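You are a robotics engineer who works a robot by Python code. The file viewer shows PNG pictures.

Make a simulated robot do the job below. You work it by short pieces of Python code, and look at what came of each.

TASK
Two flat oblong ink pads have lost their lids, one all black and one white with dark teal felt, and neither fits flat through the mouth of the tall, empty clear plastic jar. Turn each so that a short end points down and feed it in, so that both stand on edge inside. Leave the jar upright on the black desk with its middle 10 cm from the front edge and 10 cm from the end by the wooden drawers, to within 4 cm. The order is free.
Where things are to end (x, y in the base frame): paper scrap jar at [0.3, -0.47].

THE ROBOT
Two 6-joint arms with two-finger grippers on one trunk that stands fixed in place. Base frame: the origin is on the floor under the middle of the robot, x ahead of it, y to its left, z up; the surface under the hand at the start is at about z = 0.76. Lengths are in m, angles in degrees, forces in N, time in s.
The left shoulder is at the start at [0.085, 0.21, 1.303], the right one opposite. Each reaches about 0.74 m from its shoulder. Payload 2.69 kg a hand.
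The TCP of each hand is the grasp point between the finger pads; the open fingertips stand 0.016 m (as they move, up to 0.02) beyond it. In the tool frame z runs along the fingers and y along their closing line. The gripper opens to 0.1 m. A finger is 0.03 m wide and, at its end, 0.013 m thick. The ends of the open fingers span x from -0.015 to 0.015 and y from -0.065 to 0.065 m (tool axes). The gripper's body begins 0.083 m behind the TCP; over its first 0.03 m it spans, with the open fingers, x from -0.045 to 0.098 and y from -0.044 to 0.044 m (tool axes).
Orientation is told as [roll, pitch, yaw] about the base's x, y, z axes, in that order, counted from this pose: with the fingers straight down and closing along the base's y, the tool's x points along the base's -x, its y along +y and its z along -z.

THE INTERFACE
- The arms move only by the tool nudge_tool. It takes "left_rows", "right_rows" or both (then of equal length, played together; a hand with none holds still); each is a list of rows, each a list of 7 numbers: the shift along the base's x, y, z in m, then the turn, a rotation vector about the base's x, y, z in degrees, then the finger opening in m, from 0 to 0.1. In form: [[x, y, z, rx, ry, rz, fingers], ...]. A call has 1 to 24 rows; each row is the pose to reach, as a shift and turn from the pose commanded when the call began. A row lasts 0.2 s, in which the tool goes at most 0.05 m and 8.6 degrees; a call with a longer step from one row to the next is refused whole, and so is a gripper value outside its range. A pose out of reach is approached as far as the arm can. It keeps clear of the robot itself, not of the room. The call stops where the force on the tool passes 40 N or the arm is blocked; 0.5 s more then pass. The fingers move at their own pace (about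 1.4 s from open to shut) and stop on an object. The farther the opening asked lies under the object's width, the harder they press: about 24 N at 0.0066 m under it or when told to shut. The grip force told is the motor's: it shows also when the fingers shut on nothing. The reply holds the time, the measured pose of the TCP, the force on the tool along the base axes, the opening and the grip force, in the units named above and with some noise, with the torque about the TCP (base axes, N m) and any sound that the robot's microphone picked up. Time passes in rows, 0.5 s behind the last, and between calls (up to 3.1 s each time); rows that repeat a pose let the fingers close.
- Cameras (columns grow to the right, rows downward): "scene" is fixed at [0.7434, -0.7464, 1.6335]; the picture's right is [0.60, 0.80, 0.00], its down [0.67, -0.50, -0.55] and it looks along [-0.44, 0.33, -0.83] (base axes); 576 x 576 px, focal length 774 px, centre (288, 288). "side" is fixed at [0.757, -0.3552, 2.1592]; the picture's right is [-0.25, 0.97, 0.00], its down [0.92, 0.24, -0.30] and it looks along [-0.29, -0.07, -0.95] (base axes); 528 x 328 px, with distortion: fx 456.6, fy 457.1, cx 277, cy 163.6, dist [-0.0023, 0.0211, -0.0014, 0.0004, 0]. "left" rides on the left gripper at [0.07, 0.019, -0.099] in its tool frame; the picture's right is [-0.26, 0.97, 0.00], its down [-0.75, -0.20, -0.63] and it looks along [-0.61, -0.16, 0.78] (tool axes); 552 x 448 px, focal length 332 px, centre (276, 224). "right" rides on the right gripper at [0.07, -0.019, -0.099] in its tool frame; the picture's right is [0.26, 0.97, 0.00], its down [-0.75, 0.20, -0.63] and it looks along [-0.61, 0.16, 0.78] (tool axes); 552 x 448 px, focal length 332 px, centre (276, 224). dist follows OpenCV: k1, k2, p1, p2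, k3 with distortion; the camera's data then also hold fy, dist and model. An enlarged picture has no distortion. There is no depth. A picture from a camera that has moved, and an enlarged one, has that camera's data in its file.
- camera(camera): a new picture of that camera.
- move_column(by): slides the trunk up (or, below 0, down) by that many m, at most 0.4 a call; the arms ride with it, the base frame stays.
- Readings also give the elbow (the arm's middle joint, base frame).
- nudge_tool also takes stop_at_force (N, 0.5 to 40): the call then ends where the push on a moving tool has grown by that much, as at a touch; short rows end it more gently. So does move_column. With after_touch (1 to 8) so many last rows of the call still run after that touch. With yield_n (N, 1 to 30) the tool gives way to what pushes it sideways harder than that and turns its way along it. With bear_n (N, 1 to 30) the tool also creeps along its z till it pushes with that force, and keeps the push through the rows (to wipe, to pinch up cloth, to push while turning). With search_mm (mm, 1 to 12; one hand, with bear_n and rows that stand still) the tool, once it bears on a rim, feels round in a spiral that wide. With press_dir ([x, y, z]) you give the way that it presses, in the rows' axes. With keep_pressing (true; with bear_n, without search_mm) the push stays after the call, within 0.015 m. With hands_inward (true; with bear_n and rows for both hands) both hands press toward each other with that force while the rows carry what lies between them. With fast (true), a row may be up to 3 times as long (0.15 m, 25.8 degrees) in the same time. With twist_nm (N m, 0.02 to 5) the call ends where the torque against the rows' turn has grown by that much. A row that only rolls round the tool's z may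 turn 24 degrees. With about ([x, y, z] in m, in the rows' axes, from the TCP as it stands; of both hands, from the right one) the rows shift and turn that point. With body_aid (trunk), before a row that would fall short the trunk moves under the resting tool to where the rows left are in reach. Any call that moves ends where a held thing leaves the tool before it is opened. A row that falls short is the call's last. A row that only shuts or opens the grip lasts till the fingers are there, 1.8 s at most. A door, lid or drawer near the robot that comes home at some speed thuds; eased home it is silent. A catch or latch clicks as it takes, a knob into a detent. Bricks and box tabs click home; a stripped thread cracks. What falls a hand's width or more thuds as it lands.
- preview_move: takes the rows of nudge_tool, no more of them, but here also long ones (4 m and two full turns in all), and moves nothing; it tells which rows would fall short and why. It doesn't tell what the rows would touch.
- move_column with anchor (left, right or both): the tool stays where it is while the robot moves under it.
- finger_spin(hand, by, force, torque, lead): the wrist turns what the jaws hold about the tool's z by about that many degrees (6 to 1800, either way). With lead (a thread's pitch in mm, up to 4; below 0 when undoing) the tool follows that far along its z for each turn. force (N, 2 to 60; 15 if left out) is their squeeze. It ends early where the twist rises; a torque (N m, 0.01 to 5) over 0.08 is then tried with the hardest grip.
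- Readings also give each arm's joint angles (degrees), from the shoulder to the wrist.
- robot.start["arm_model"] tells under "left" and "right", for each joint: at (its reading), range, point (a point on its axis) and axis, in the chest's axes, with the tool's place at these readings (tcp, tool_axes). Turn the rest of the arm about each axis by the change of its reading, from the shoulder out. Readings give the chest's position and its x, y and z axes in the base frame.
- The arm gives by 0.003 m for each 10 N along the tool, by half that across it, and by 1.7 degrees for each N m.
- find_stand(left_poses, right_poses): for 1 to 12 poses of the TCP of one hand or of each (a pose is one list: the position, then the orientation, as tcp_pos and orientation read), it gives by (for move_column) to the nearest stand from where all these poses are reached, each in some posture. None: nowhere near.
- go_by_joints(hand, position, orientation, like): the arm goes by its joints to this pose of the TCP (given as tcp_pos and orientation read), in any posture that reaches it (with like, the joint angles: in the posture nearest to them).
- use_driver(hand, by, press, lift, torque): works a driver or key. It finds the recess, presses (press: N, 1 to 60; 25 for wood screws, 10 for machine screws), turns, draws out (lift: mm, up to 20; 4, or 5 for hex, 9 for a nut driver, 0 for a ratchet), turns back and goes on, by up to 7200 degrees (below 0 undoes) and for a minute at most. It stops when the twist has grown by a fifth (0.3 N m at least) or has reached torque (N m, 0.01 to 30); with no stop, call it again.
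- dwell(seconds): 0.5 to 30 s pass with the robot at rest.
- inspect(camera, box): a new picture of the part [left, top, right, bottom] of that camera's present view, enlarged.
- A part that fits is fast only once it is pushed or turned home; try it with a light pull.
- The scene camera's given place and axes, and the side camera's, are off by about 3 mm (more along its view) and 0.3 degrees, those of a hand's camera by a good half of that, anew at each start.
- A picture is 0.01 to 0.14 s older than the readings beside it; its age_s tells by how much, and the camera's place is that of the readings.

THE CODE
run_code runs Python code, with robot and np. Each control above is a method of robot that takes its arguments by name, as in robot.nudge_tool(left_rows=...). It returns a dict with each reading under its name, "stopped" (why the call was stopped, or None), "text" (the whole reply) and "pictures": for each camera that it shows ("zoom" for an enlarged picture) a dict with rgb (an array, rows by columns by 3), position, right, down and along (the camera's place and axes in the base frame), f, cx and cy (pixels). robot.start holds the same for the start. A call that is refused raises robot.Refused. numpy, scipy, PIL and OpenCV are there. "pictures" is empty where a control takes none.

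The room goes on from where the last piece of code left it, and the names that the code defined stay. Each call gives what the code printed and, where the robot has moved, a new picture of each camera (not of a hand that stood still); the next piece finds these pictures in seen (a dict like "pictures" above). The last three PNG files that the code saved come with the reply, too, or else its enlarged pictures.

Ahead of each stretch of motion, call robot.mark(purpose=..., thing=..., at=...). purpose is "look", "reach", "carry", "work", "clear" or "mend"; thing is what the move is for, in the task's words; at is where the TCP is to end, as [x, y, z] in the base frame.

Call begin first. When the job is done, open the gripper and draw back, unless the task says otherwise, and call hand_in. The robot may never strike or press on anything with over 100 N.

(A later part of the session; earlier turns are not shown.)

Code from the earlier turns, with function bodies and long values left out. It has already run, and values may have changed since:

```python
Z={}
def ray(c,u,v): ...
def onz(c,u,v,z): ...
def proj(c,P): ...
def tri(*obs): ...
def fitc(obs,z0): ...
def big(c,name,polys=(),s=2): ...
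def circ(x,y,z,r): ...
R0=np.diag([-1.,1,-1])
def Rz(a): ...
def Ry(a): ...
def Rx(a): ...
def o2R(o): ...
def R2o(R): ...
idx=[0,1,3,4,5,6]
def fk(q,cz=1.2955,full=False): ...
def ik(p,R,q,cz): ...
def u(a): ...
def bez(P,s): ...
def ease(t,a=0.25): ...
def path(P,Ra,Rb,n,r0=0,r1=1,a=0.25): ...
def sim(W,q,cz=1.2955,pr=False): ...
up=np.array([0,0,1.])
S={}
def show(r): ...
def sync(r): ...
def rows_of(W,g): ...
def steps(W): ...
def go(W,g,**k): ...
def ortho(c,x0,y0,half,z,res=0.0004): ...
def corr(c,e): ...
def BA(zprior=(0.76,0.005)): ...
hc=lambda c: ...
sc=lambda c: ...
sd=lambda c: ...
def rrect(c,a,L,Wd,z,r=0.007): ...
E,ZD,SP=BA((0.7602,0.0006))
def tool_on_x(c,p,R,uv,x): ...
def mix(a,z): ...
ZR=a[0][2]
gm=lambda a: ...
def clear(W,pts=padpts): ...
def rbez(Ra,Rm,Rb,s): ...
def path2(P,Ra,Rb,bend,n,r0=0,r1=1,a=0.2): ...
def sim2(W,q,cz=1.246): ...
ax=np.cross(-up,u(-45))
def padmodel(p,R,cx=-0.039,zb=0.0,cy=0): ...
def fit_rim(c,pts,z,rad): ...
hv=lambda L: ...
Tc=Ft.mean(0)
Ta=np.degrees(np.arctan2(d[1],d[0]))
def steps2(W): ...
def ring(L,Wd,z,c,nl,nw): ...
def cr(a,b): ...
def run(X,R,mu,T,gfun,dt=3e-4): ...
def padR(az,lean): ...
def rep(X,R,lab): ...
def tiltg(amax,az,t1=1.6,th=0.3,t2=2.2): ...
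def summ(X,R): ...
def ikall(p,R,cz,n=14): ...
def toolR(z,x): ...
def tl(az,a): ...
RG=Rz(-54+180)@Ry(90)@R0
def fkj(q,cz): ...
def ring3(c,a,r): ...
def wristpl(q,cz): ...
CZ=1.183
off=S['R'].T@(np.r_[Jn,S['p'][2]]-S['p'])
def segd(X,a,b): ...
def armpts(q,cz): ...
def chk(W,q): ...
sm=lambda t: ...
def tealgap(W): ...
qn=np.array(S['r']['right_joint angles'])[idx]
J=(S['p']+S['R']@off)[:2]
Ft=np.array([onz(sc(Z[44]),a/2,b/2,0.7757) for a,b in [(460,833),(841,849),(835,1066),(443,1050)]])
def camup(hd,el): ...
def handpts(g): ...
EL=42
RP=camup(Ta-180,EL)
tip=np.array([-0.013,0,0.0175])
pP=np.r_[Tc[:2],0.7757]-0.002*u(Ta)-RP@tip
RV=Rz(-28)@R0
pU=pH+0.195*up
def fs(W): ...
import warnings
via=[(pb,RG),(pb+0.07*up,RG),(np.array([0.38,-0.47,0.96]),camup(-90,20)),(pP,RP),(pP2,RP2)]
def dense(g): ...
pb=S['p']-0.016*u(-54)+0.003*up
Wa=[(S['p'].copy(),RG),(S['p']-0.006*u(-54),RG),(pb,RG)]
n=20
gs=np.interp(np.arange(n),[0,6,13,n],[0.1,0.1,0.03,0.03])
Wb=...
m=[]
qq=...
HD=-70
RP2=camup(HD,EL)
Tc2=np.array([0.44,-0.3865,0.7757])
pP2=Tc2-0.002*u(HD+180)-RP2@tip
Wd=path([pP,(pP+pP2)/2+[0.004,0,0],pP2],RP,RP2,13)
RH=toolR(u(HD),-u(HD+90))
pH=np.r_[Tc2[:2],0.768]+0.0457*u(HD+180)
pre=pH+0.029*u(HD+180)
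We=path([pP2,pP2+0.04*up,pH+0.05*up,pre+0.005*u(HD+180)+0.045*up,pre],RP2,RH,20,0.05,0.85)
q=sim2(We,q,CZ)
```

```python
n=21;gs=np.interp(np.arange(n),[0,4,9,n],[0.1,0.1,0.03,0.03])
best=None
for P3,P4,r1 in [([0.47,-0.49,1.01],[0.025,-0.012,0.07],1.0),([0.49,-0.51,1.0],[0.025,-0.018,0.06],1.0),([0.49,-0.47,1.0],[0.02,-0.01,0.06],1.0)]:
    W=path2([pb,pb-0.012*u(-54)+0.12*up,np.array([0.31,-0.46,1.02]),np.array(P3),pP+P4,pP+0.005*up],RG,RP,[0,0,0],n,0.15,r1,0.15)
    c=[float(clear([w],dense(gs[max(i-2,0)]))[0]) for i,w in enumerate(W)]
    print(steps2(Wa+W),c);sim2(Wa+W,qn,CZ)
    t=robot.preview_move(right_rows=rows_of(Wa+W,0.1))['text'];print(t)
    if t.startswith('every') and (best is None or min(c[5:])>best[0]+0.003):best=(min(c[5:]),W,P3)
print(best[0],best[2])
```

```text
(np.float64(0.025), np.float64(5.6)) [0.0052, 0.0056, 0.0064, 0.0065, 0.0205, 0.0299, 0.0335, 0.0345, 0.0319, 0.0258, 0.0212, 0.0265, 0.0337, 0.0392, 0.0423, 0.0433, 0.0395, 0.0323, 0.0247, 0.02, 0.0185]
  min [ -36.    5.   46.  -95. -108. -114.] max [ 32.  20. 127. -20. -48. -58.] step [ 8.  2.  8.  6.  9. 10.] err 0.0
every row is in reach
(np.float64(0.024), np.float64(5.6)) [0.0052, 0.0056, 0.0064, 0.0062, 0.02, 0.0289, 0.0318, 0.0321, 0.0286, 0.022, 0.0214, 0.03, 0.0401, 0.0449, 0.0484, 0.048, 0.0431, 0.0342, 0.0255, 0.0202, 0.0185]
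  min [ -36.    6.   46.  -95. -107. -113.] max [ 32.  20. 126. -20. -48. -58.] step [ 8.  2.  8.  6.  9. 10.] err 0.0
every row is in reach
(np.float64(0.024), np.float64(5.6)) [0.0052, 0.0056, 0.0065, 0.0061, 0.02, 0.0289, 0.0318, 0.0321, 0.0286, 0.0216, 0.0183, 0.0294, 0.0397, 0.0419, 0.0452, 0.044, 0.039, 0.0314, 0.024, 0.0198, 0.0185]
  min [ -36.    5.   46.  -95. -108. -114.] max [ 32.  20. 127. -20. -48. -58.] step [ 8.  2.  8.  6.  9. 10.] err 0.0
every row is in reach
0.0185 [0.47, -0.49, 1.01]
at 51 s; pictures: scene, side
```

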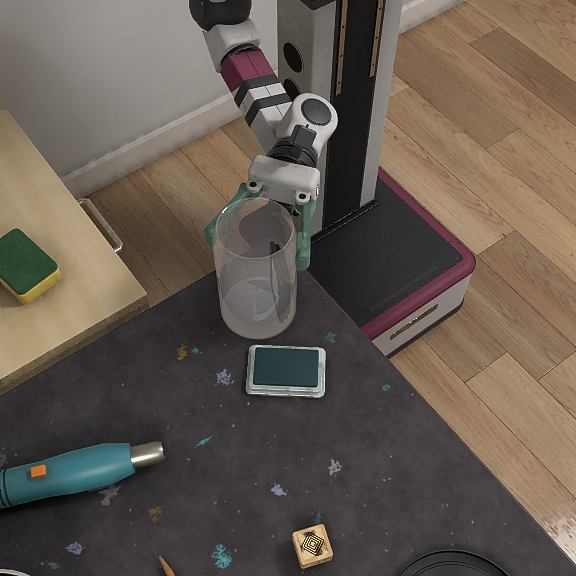

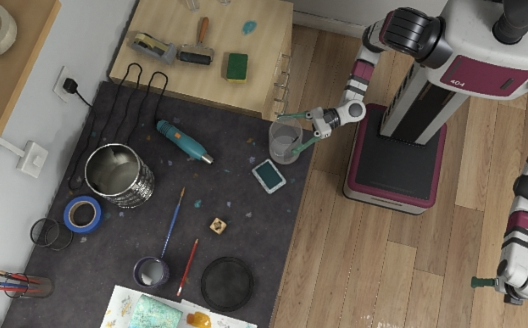

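```python
p0_=S['p'].copy();pb=p0_-0.028*u(-54)+0.004*up
Wa=[(p0_,RG),(p0_,RG),(p0_-0.003*u(-54),RG),(p0_-0.011*u(-54),RG),(p0_-0.022*u(-54)+0.001*up,RG),(pb,RG)]
W=path2([pb,pb-0.004*u(-54)+0.12*up,np.array([0.31,-0.46,1.02]),np.array([0.47,-0.49,1.01]),pP+[0.025,-0.012,0.07],pP+0.006*up],RG,RP,[0,0,0],n,0.15,1,0.15)
c=[float(clear([w],dense(gs[max(i-2,0)]))[0]) for i,w in enumerate(W)];print(c);assert min(c[5:])>0.015
t=robot.preview_move(right_rows=rows_of(Wa[3:]+W,0.1))['text'];print(t);assert t.startswith('every')
robot.mark(purpose='clear',thing='clear plastic jar',at=[float(x) for x in pb])
r=go(Wa,0.1)
assert not r['stopped'] and r['right_gripper_force']<2
robot.mark(purpose='reach',thing='white ink pad with teal felt',at=[float(x) for x in pP])
r=go(W,gs)
H21=robot.camera(camera='right')['pictures']['right'];big(H21,'b.png')
Z[45]=robot.inspect(camera='scene',box=[190,185,420,415])['pictures']['zoom'];big(sc(Z[45]),'a.png',[circ(*J,ZR,.045)])
```

```text
[0.009, 0.0091, 0.0091, 0.0082, 0.0213, 0.0306, 0.034, 0.0349, 0.0323, 0.0261, 0.0209, 0.0263, 0.0336, 0.0391, 0.0422, 0.0433, 0.0395, 0.0323, 0.0247, 0.02, 0.0185]
every row is in reach
stopped: None
clock: 52.2
right_tcp_pos: [0.2628, -0.422, 0.8968]
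right_orientation: [103.8, 89.9, -130.2]
right_wrist_force: [0.1, 0.0, -0.1]
right_wrist_torque: [0.03, -0.03, 0.02]
right_gripper_width: 0.1001
right_gripper_force: 0.2
right_joint angles: [-36.9, 6.4, 0.0, 108.0, -97.7, -47.4, -66.4]
right_elbow: [-0.0896, -0.2305, 0.9385]
right joints allow a turn about the tool's z of: [230.0, -100.0]
trunk travel left (down, up): [-0.741, 0.199]
chest position: [-0.0005, 0.0003, 1.1831]
aim [ 0.2644 -0.4219  0.8944] err [-0.0016 -0.0001  0.0024] [-0.0764  0.0645  0.    ]
stopped: None
clock: 56.8
right_tcp_pos: [0.3873, -0.4844, 0.8027]
right_orientation: [-0.2, 48.0, 50.6]
right_wrist_force: [-0.9, 0.8, 0.0]
right_wrist_torque: [-0.02, -0.01, 0.02]
right_gripper_width: 0.0298
right_gripper_force: 0.0
right_joint angles: [32.1, 20.1, 0.0, 46.7, -20.1, -106.8, -58.5]
right_elbow: [0.2571, -0.2922, 0.9719]
right joints allow a turn about the tool's z of: [230.0, -110.0]
trunk travel left (down, up): [-0.741, 0.199]
chest position: [-0.0004, 0.0002, 1.1831]
aim [ 0.3888 -0.4836  0.8031] err [-0.0015 -0.0008 -0.0004] [-0.0847 -0.1036 -0.1626]
at 57 s; pictures: scene, right, side, b.png, a.png
```

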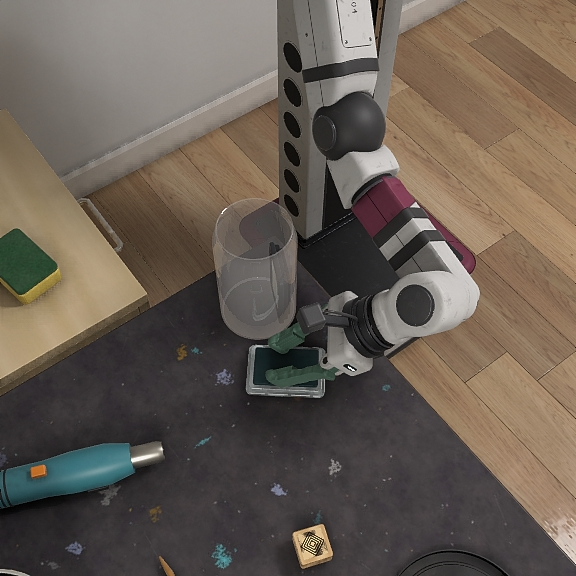

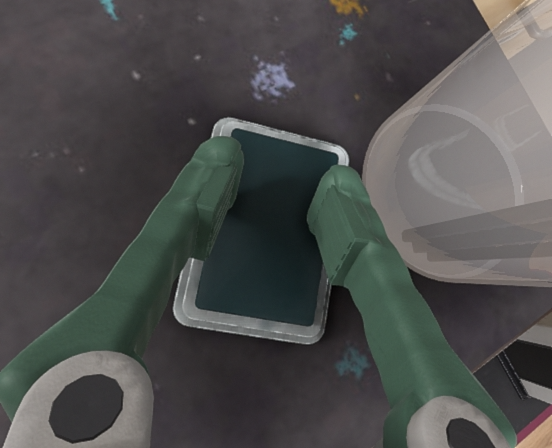

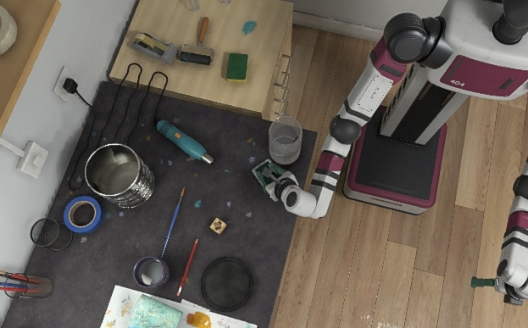

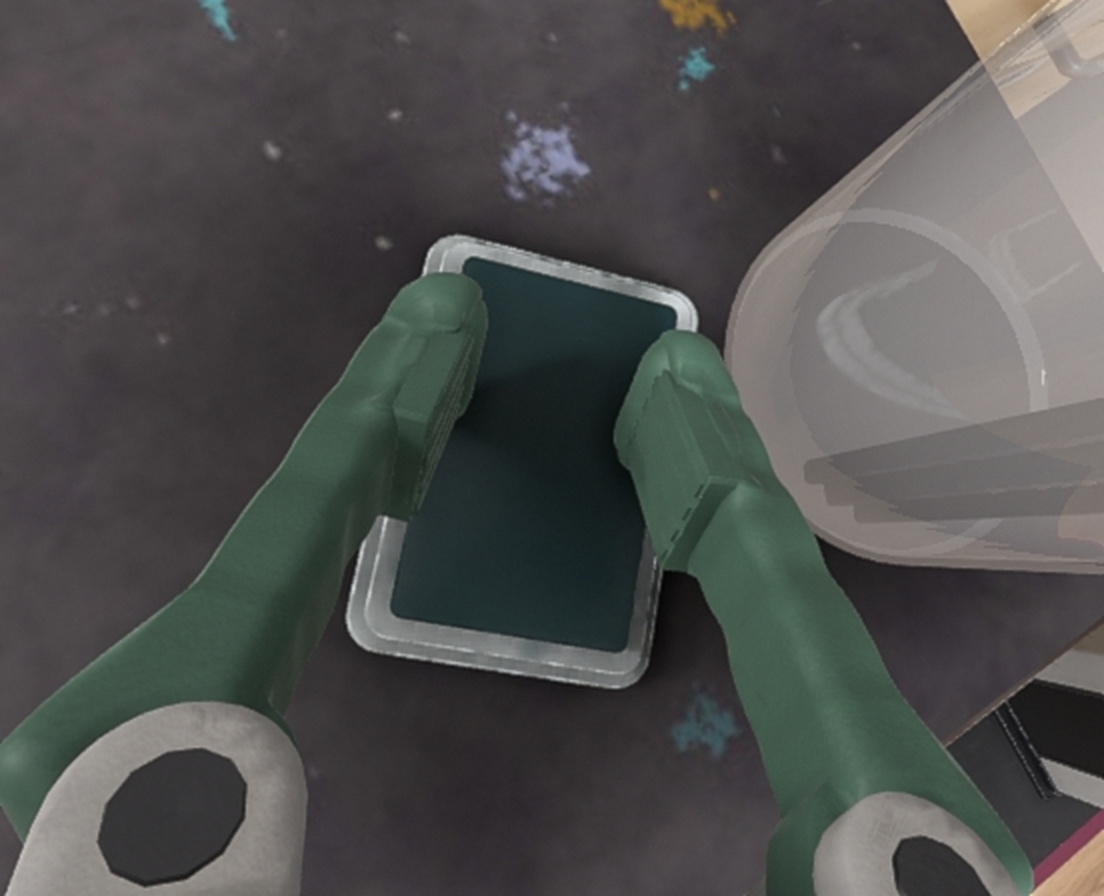

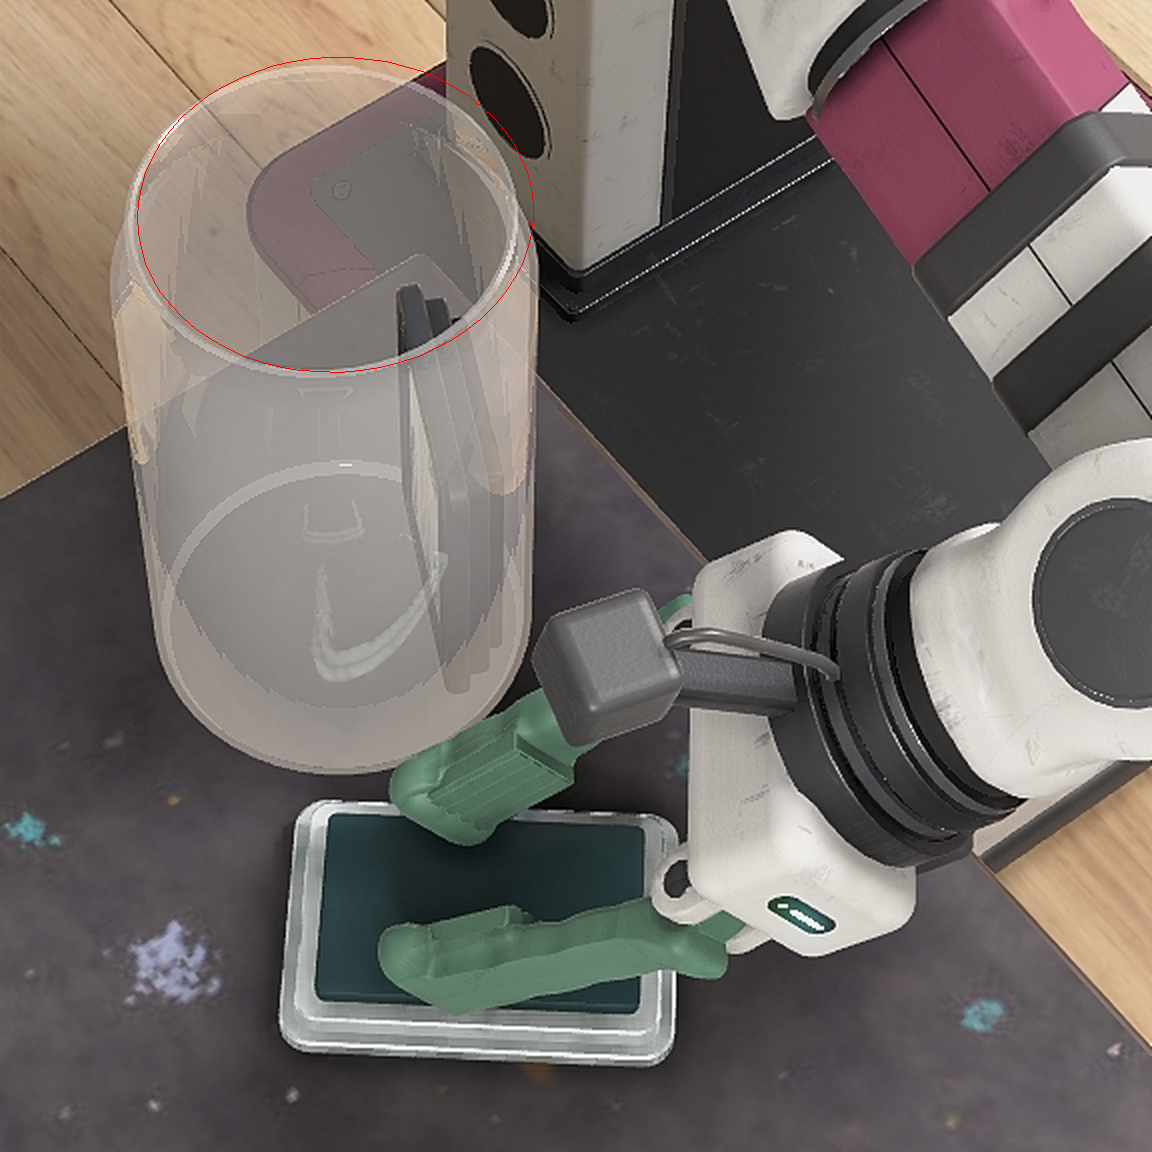

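```python
p0_=S['p'].copy()
r=go([(p0_-z*up,RP) for z in np.arange(0.0015,0.0125,0.0015)],0.03,stop_at_force=3)
assert r['stopped']
rel=Rz(-Ta)@(S['p']-Tc)
e=Tc2+Rz(HD+180)@rel
robot.mark(purpose='work',thing='white ink pad with teal felt',at=[float(x) for x in e])
Wd=path([S['p'],(S['p']+e)/2+[0.008,-0.002,0],e],S['R'],Rz(HD+180-Ta)@S['R'],14,0.05,1)
print(steps(Wd))
r=go(Wd,0.03,bear_n=6,press_dir=[0,0,-1])
H22=robot.camera(camera='right')['pictures']['right'];big(H22,'b.png')
Z[46]=robot.inspect(camera='scene',box=[300,270,480,450])['pictures']['zoom'];big(sc(Z[46]),'a.png',[rrect(Tc2,HD,.098,.068,ZD+.002),rrect(Tc2,HD,.08,.05,.7757,.002)])
```

```text
stopped: stopped in row 7 (right hand): the force on the tool changed by as much as was asked; the commanded pose now lies on the row's line, as far along as the tool got
clock: 58.6
right_tcp_pos: [0.3879, -0.4843, 0.7977]
right_orientation: [-0.2, 47.8, 50.7]
right_wrist_force: [1.1, 0.1, 1.2]
right_wrist_torque: [-0.03, 0.01, -0.01]
right_gripper_width: 0.0298
right_gripper_force: 0.0
right_joint angles: [32.4, 19.8, 0.0, 45.1, -20.2, -105.5, -57.9]
right_elbow: [0.2549, -0.2922, 0.97]
right joints allow a turn about the tool's z of: [230.0, -110.0]
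trunk travel left (down, up): [-0.741, 0.199]
chest position: [-0.0005, 0.0005, 1.1831]
stopped in row 7 (right hand): the force on the tool changed by as much as was asked; the commanded pose now lies on the row's line, as far along as the tool got
aim [ 0.3879 -0.4843  0.7977] err [0. 0. 0.] [0. 0. 0.]
(np.float64(0.010808283134499623), np.float64(5.923689531848858))
stopped: None
clock: 61.9
right_tcp_pos: [0.439, -0.3859, 0.7971]
right_orientation: [0.0, 48.4, 109.8]
right_wrist_force: [0.5, -0.6, 5.5]
right_wrist_torque: [-0.04, -0.03, -0.06]
right_gripper_width: 0.0298
right_gripper_force: 0.1
right_joint angles: [10.7, 1.0, 0.0, 83.4, -45.3, -80.0, -104.0]
right_elbow: [0.1536, -0.2145, 0.9057]
right joints allow a turn about the tool's z of: [270.0, -60.0]
trunk travel left (down, up): [-0.741, 0.199]
chest position: [-0.0005, 0.0007, 1.1824]
aim [ 0.4393 -0.3855  0.7977] err [-0.0003 -0.0004 -0.0006] [-0.6098 -0.0775 -0.1377]
at 62 s; pictures: scene, right, side, b.png, a.png
```

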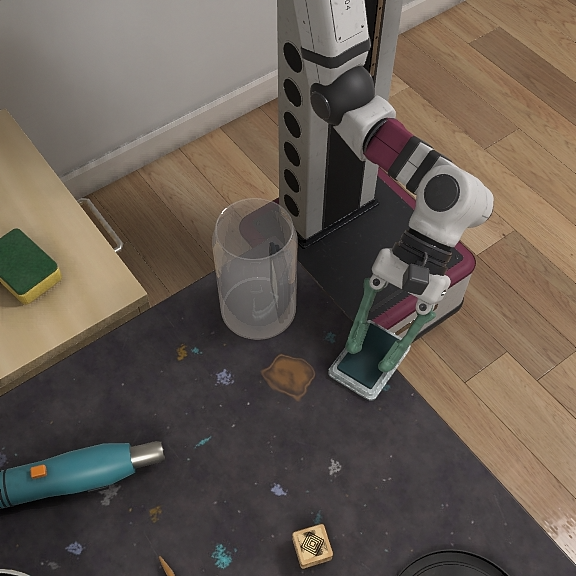

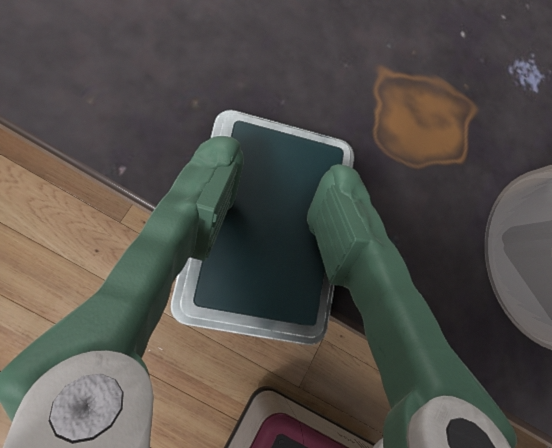

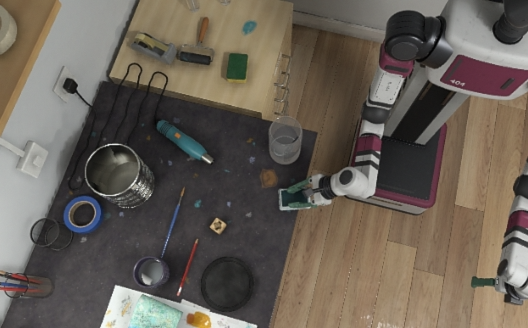

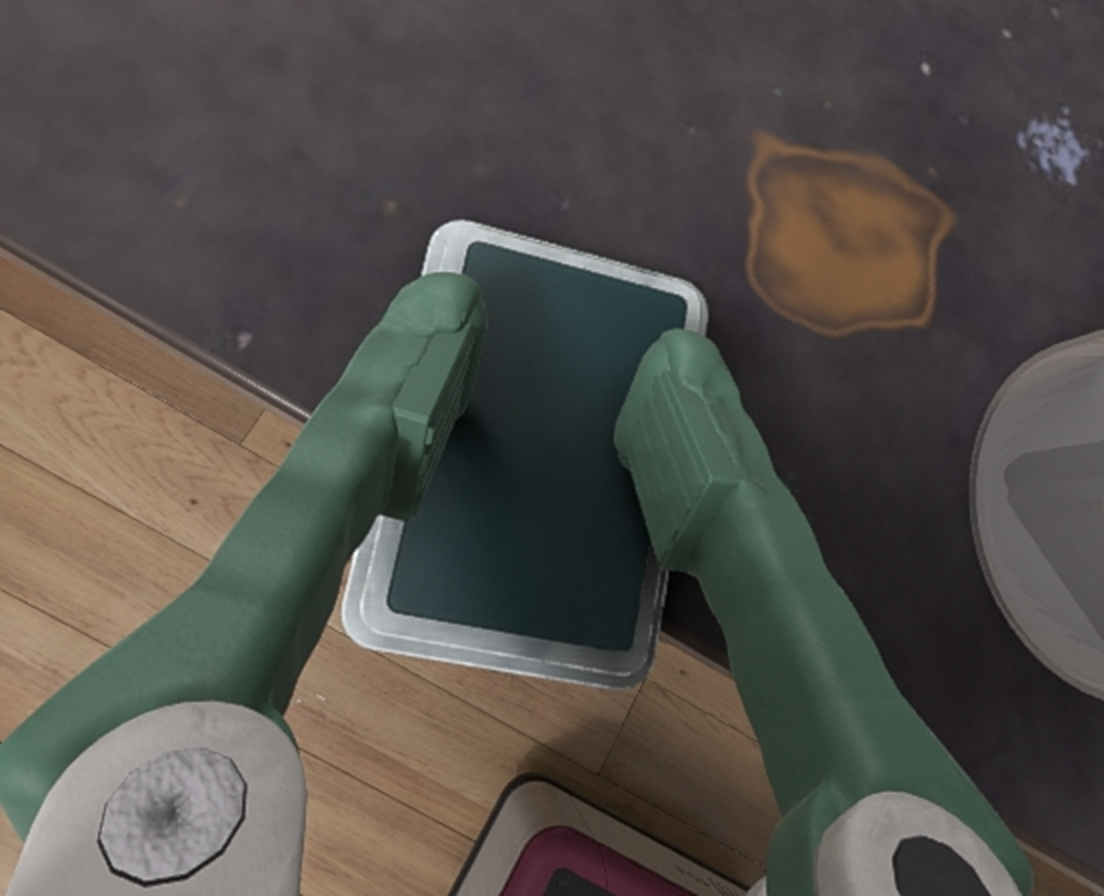

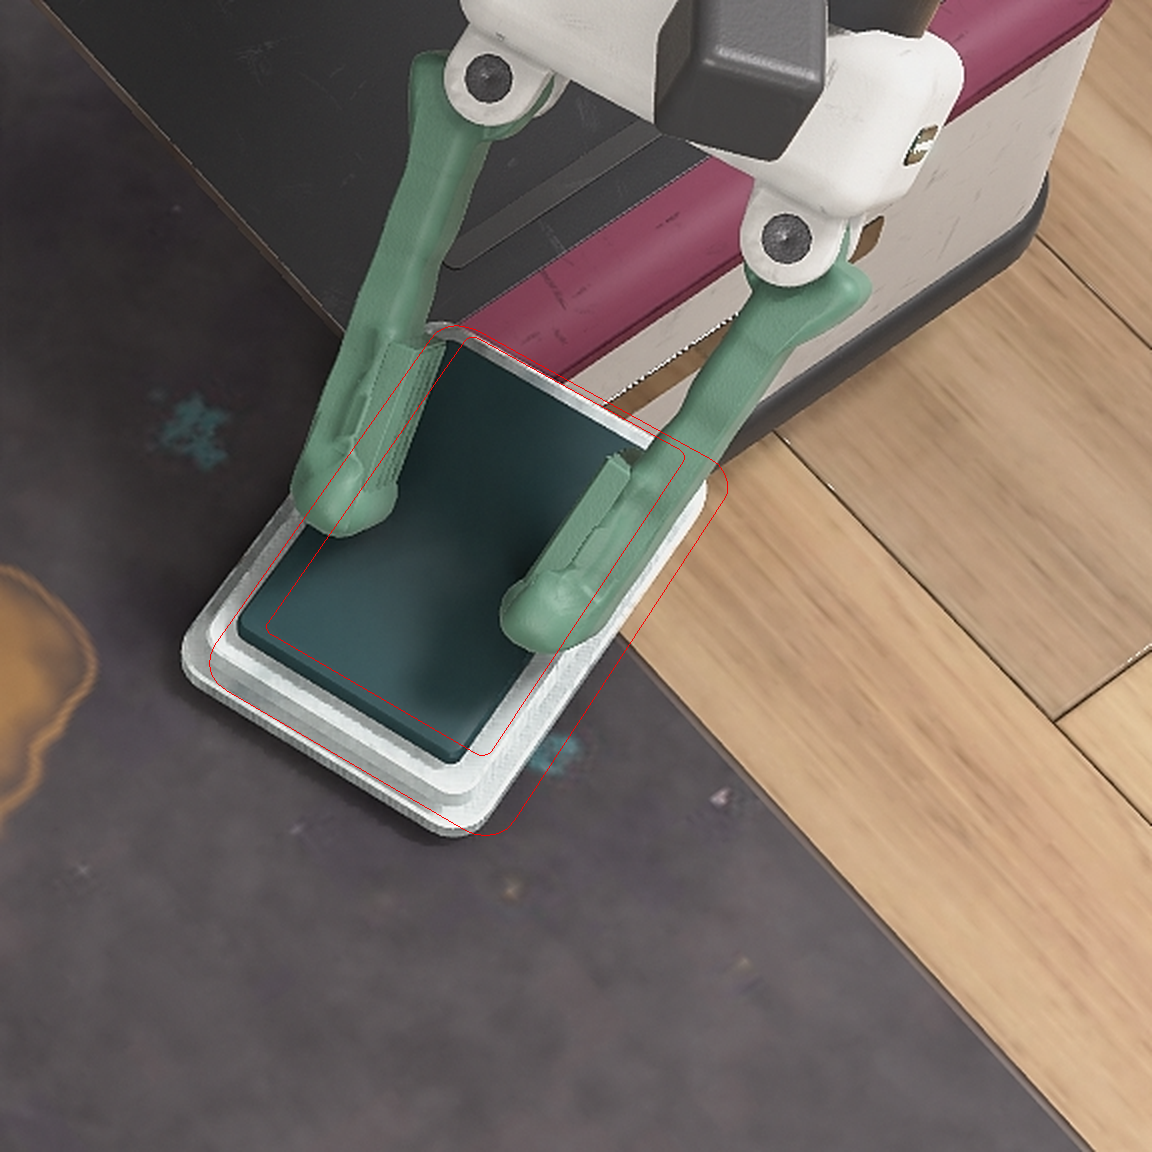

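```python
sync(S['r']);qn=np.array(S['r']['right_joint angles'])[idx]
c=sc(Z[46]);Fs=np.array([onz(c,a/2,b/2,0.7757) for a,b in [(238,621),(454,755),(445,339)]]);Tn=(Fs[1]+Fs[2])/2;d=Fs[2]-Fs[0];print(Tn,np.degrees(np.arctan2(d[1],d[0])))
Fh=np.array([onz(hc(H22),a/2,b/2,0.7757) for a,b in [(470,242),(685,298),(633,651),(387,609)]]);d=Fh[2]+Fh[3]-Fh[0]-Fh[1];print(Fh.mean(0),np.degrees(np.arctan2(d[1],d[0])))
print('edge scene',[onz(c,a/2,b/2,ZD-0.001) for a,b in [(68,0),(345,333),(622,634),(1096,1150)]])
print('edge hand',[onz(hc(H22),a/2,b/2,ZD-0.002) for a,b in [(0,247),(304,424),(728,670)]])
```

```text
[ 0.4368 -0.391   0.7757] 108.89800887301887
[ 0.4373 -0.3836  0.7757] 109.42127751177851
edge scene [array([ 0.2813, -0.3658,  0.7594]), array([ 0.3809, -0.3704,  0.7594]), array([ 0.4671, -0.37  ,  0.7594]), array([ 0.6008, -0.3695,  0.7594])]
edge hand [array([ 0.5563, -0.362 ,  0.7584]), array([ 0.4845, -0.3623,  0.7584]), array([ 0.3718, -0.363 ,  0.7584])]
at 62 s; pictures: none, as the robot has not moved
```

```python
HD=-71;RH=toolR(u(HD),-u(HD+90))
Tn2=np.array([0.4368,-0.389+0.0042,0.768])
pH=Tn2+0.0457*u(HD+180);pre=pH+0.030*u(HD+180)
p0_=S['p'].copy();p1_=p0_+[0,0.0042,0]
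Wa=[(p0_+[0,0.002,0],S['R']),(p1_,S['R']),(p1_+0.005*up,S['R'])]
We=path([p1_+0.005*up,p1_+0.04*up,pH+0.05*up,pre+0.004*u(HD+180)+0.045*up,pre],S['R'],RH,19,0.0,0.82,0.2)
def padgap(W,g):
    out=[]
    for p,R in W:
        X=dense(g)@R.T+p;L=(X-Tn2)@Rz(HD);out.append(round(float(np.linalg.norm(np.maximum(np.abs(L)-[.049,.034,.0077],0),axis=1).min()),3))
    return out
print(steps(Wa+We),padgap(We,0.036));sim2(Wa+We,qn,CZ)
t=robot.preview_move(right_rows=rows_of(Wa+We,0.036))['text'];print(t)
assert t.startswith('every') and min(padgap(We,0.036)[2:])>=0.004
robot.mark(purpose='reach',thing='white ink pad with teal felt',at=[float(x) for x in pH])
r=go(Wa+We,np.interp(np.arange(22),[0,14,19],[0.03,0.03,0.036]))
H23=robot.camera(camera='right')['pictures']['right'];big(H23,'b.png')
Z[47]=robot.inspect(camera='scene',box=[310,250,490,430])['pictures']['zoom'];big(sc(Z[47]),'a.png',[rrect(Tn2,HD,.098,.068,ZD+.002)])
Z[48]=robot.inspect(camera='side',box=[265,165,365,230])['pictures']['zoom'];big(sd(Z[48]),'c.png')
```

```text
(np.float64(0.008334536204147813), np.float64(7.823670134929133)) [0.003, 0.005, 0.007, 0.009, 0.01, 0.009, 0.008, 0.007, 0.004, 0.002, 0.0, 0.0, 0.0, 0.003, 0.006, 0.008, 0.008, 0.009, 0.01]
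  min [  -0.   -9.   32. -105.  -85. -105.] max [ 14.   1.  88. -45. -61.  45.] step [ 2.  1.  7.  7.  5. 13.] err 0.0
every row is in reach
Traceback (most recent call last):
  File "code56", line 15, in <module>
    assert t.startswith('every') and min(padgap(We,0.036)[2:])>=0.004
           ^^^^^^^^^^^^^^^^^^^^^^^^^^^^^^^^^^^^^^^^^^^^^^^^^^^^^^^^^^
AssertionError
at 62 s; pictures: scene, side
```

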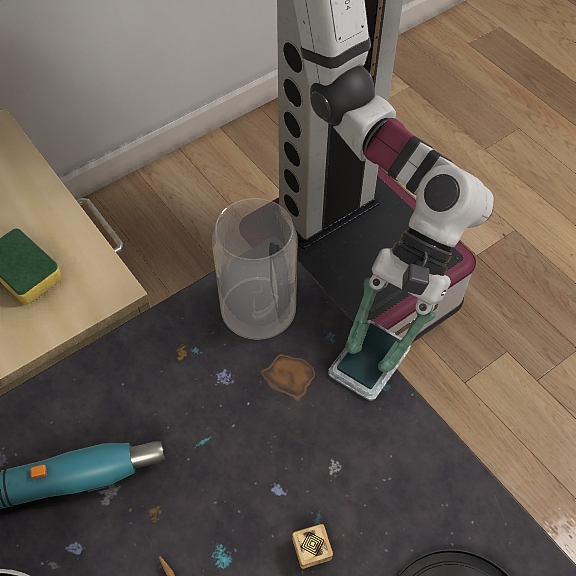

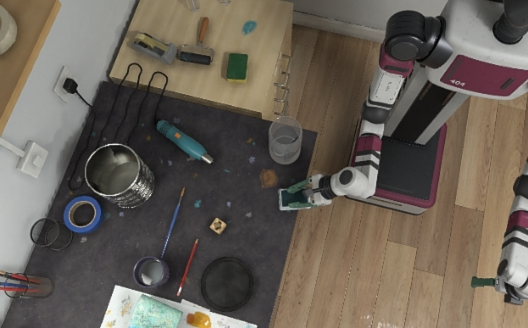

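```python
cand=[]
for a1,a2,a3,bk,r1 in [(0.05,0.07,0.07,0.006,0.8),(0.05,0.08,0.075,0.004,0.8),(0.055,0.085,0.08,0.008,0.78),(0.045,0.065,0.065,0.014,0.8)]:
    We=path([p1_+0.005*up,p1_+a1*up,pH+a2*up,pre+bk*u(HD+180)+a3*up,pre],S['R'],RH,20,0.0,r1,0.2)
    pgp=padgap(We,0.036);t=robot.preview_move(right_rows=rows_of(Wa+We,0.036))['text']
    print(steps(Wa+We),pgp,t[:140]);sim2(Wa+We,qn,CZ);cand.append(We)
```

```text
(np.float64(0.01136189454495181), np.float64(7.6182987938872495)) [0.003, 0.006, 0.009, 0.013, 0.017, 0.019, 0.02, 0.021, 0.021, 0.02, 0.018, 0.016, 0.012, 0.007, 0.004, 0.007, 0.008, 0.008, 0.009, 0.01] every row is in reach
  min [  -0.   -9.   32. -106.  -85. -105.] max [ 14.   1.  89. -45. -62.  45.] step [ 2.  1.  6.  7.  4. 13.] err 0.0
(np.float64(0.012385560669028435), np.float64(7.6182987938872495)) [0.003, 0.006, 0.009, 0.014, 0.018, 0.021, 0.023, 0.025, 0.025, 0.025, 0.023, 0.021, 0.017, 0.012, 0.005, 0.006, 0.008, 0.008, 0.009, 0.01] every row is in reach
  min [  -1.   -9.   32. -106.  -85. -105.] max [ 14.   1.  89. -45. -62.  45.] step [ 2.  1.  6.  7.  4. 12.] err 0.0
(np.float64(0.01314594533568908), np.float64(7.813639788602306)) [0.004, 0.006, 0.01, 0.016, 0.021, 0.024, 0.027, 0.029, 0.029, 0.029, 0.028, 0.025, 0.022, 0.016, 0.008, 0.008, 0.009, 0.008, 0.009, 0.01] every row is in reach
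  min [  -0.  -10.   32. -106.  -85. -105.] max [ 14.   1.  90. -45. -62.  45.] step [ 2.  1.  6.  7.  5. 13.] err 0.0
(np.float64(0.010503713678971873), np.float64(7.6182987938872495)) [0.003, 0.005, 0.008, 0.011, 0.014, 0.015, 0.016, 0.017, 0.016, 0.015, 0.014, 0.012, 0.009, 0.006, 0.008, 0.01, 0.01, 0.009, 0.009, 0.01] every row is in reach
  min [  -1.  -10.   32. -106.  -85. -105.] max [ 14.   1.  88. -45. -62.  45.] step [ 2.  1.  6.  7.  5. 13.] err 0.0
at 62 s; pictures: scene, side
```

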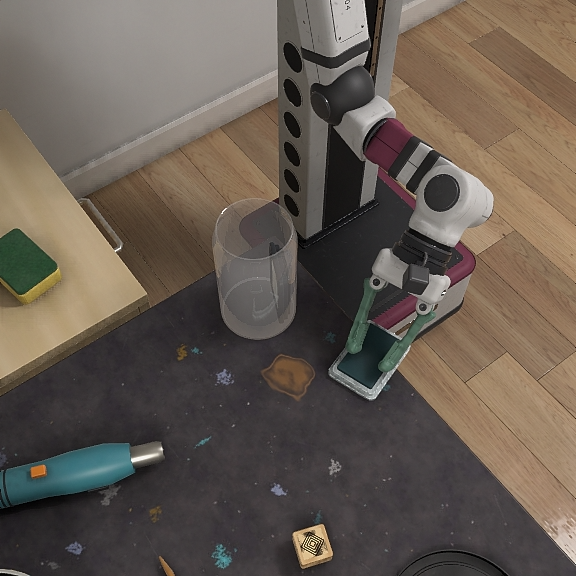

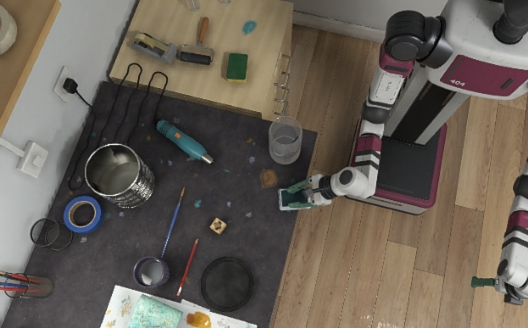

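```python
pre=pH+0.031*u(HD+180)
We=path([p1_+0.005*up,p1_+0.05*up,pH+0.08*up,pre+0.012*u(HD+180)+0.078*up,pre],S['R'],RH,20,0.0,0.75,0.2)
pgp=padgap(We,0.036);t=robot.preview_move(right_rows=rows_of(Wa+We,0.036))['text'];print(steps(Wa+We),pgp,t)
assert t.startswith('every') and min(pgp[3:])>=0.009
robot.mark(purpose='reach',thing='white ink pad with teal felt',at=[float(x) for x in pH])
r=go(Wa+We,np.interp(np.arange(23),[0,17,20],[0.03,0.03,0.036]))
H23=robot.camera(camera='right')['pictures']['right'];big(H23,'b.png')
pm=np.array(r['right_tcp_pos']);Rm=o2R(r['right_orientation'])
fl=[np.array([[-.015,y,-.02],[-.015,y,.0197],[.015,y,.0197],[.015,y,-.02]])@Rm.T+pm for y in(-.0225,.0225)]
Z[47]=robot.inspect(camera='scene',box=[310,250,490,430])['pictures']['zoom'];big(sc(Z[47]),'a.png',[rrect(Tn2,HD,.098,.068,ZD+.002)]+fl)
Z[48]=robot.inspect(camera='side',box=[265,165,365,230])['pictures']['zoom'];big(sd(Z[48]),'c.png',[rrect(Tn2,HD,.098,.068,ZD+.002)]+fl)
```

```text
(np.float64(0.012648297815697282), np.float64(8.12618538014642)) [0.003, 0.006, 0.009, 0.013, 0.017, 0.021, 0.023, 0.025, 0.026, 0.026, 0.025, 0.023, 0.02, 0.014, 0.009, 0.01, 0.011, 0.01, 0.01, 0.011] every row is in reach
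stopped: None
clock: 67.0
right_tcp_pos: [0.4102, -0.3119, 0.7633]
right_orientation: [-90.0, 0.1, 19.6]
right_wrist_force: [-0.7, -0.4, -0.4]
right_wrist_torque: [-0.02, -0.01, -0.03]
right_gripper_width: 0.0362
right_gripper_force: 0.0
right_joint angles: [13.5, -7.6, 0.0, 31.4, -104.8, -85.2, 45.4]
right_elbow: [0.1612, -0.1722, 0.9114]
right joints allow a turn about the tool's z of: [120.0, -210.0]
trunk travel left (down, up): [-0.741, 0.199]
chest position: [0.0005, -0.0006, 1.1826]
aim [ 0.4118 -0.3123  0.768 ] err [-0.0016  0.0004 -0.0047] [-0.0331  0.0944  0.6   ]
at 67 s; pictures: scene, right, side, b.png, a.png, c.png
```

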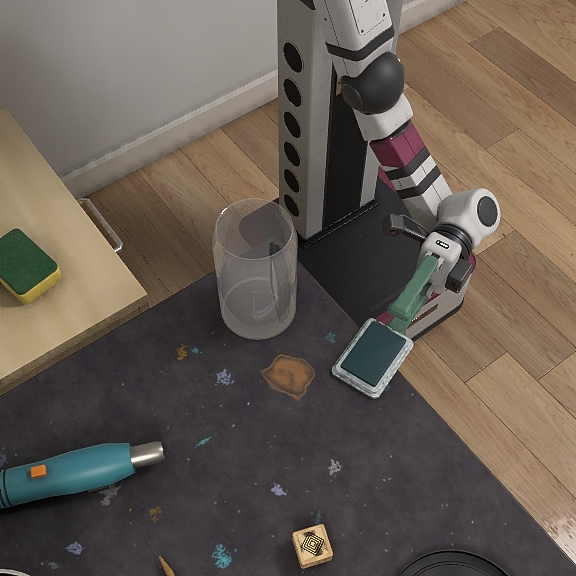

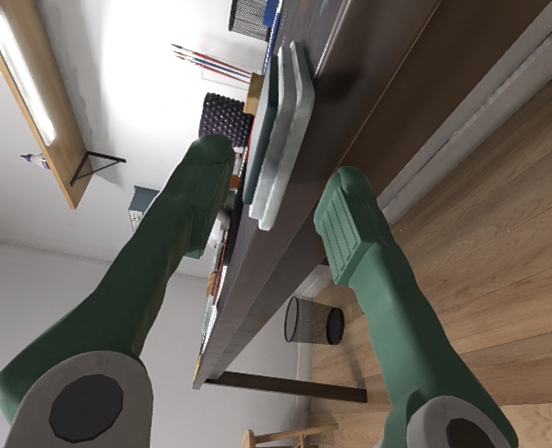

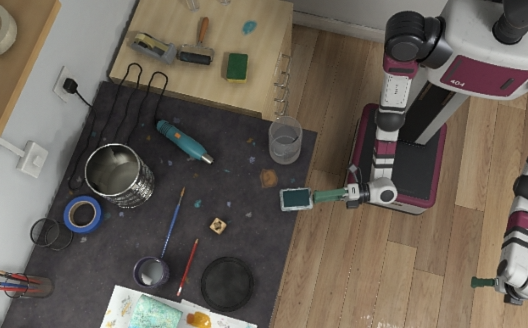

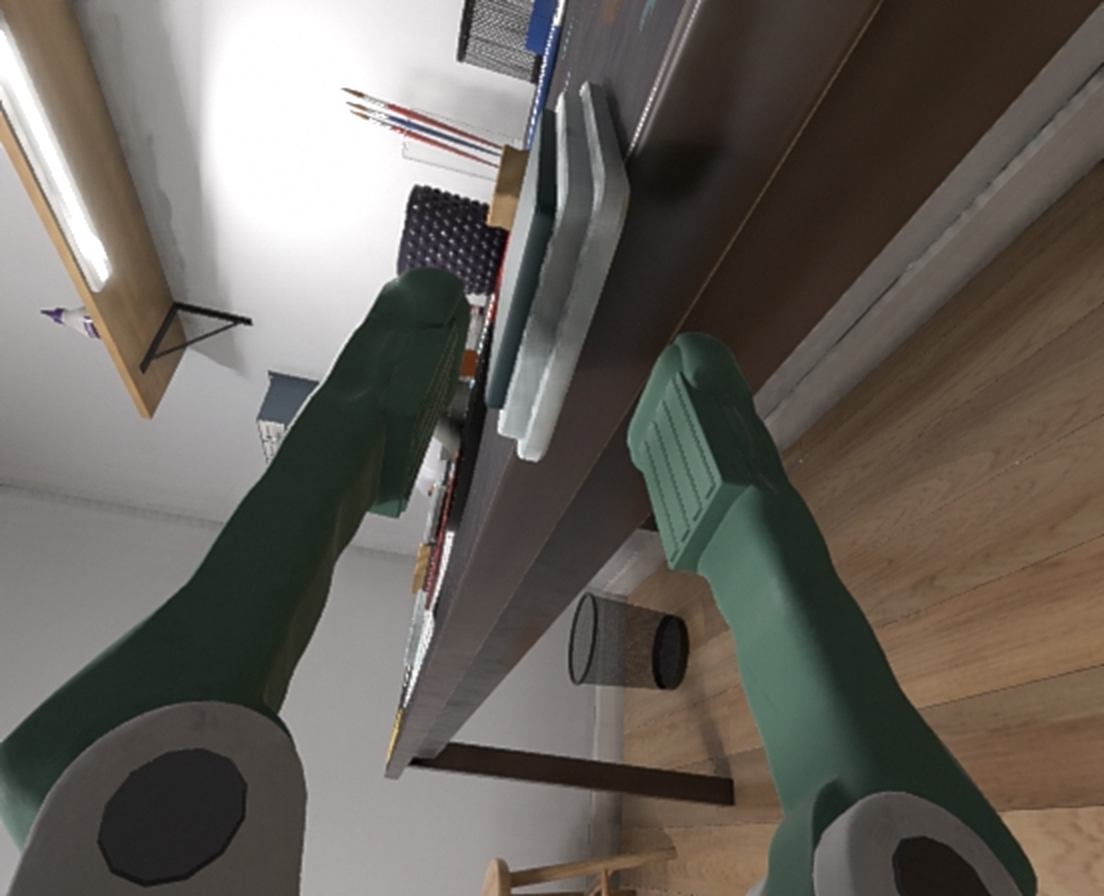

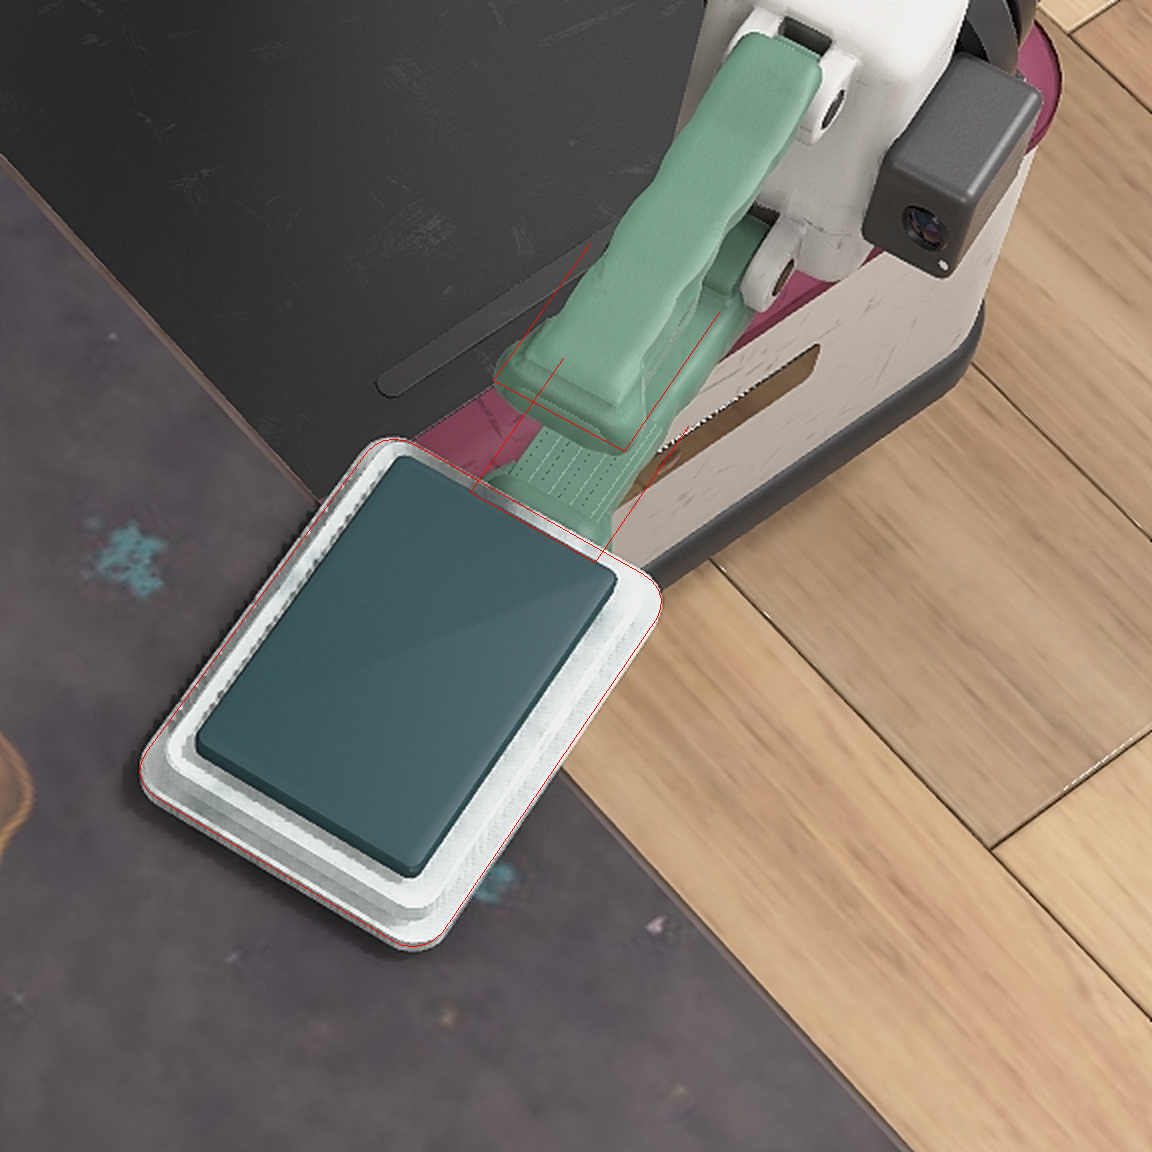

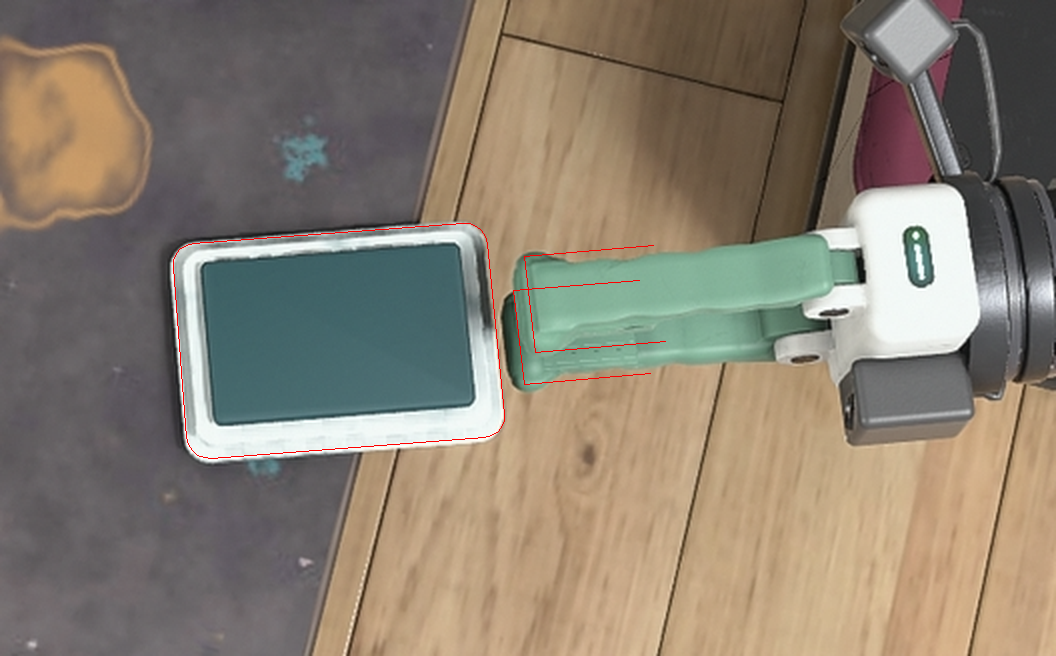

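```python
def tool_on_z(c,p,R,uv,z):
    o,d=ray(c,*uv);o=R.T@(o-p);d=R.T@d;return o+d*(z-o[2])/d[2]
a_=tool_on_z(H23,pm,Rm,(583/2,345/2),0.027);b_=tool_on_z(H23,pm,Rm,(511/2,300/2),0.036);print(a_,b_,'mid y',(a_[1]+b_[1])/2-0.0011)
sync(S['r'])
g=S['p']+0.028*u(HD)+0.001*u(HD+90);g[2]=0.7688
assert abs(-((a_[1]+b_[1])/2-0.0011)-0.005)<0.003
W=path([S['p'],S['p']+0.003*u(HD)+0.006*up,g],S['R'],RH,5)+[(g,RH)]*3
r=go(W,[0.036]*4+[0.032,0.024,0.016,0.009])
H24=robot.camera(camera='right')['pictures']['right'];big(H24,'b.png')
Z[49]=robot.inspect(camera='scene',box=[310,250,490,430])['pictures']['zoom'];big(sc(Z[49]),'a.png',[rrect(Tn2,HD,.098,.068,ZD+.002)])
Z[50]=robot.inspect(camera='side',box=[265,165,365,230])['pictures']['zoom'];big(sd(Z[50]),'c.png')
```

```text
[0.0014 0.005  0.027 ] [ 0.0032 -0.0116  0.036 ] mid y -0.0043616092725067045
stopped: None
clock: 69.6
right_tcp_pos: [0.4211, -0.3381, 0.7724]
right_orientation: [-90.1, 0.0, 18.5]
right_wrist_force: [0.0, -0.4, 0.0]
right_mean force: [0.16, -0.06, -0.18]
right_wrist_torque: [-0.05, -0.02, 0.02]
right_gripper_width: 0.0166
right_gripper_force: 20.0
right_joint angles: [14.6, -4.8, 0.0, 32.7, -102.0, -83.3, 43.4]
right_elbow: [0.1705, -0.1824, 0.9118]
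right joints allow a turn about the tool's z of: [120.0, -210.0]
trunk travel left (down, up): [-0.741, 0.199]
chest position: [0.0005, -0.0006, 1.1826]
aim [ 0.4203 -0.338   0.7688] err [ 0.0008 -0.0001  0.0036] [-0.0947 -0.0321 -0.5   ]
at 70 s; pictures: scene, right, side, b.png, a.png, c.png
```

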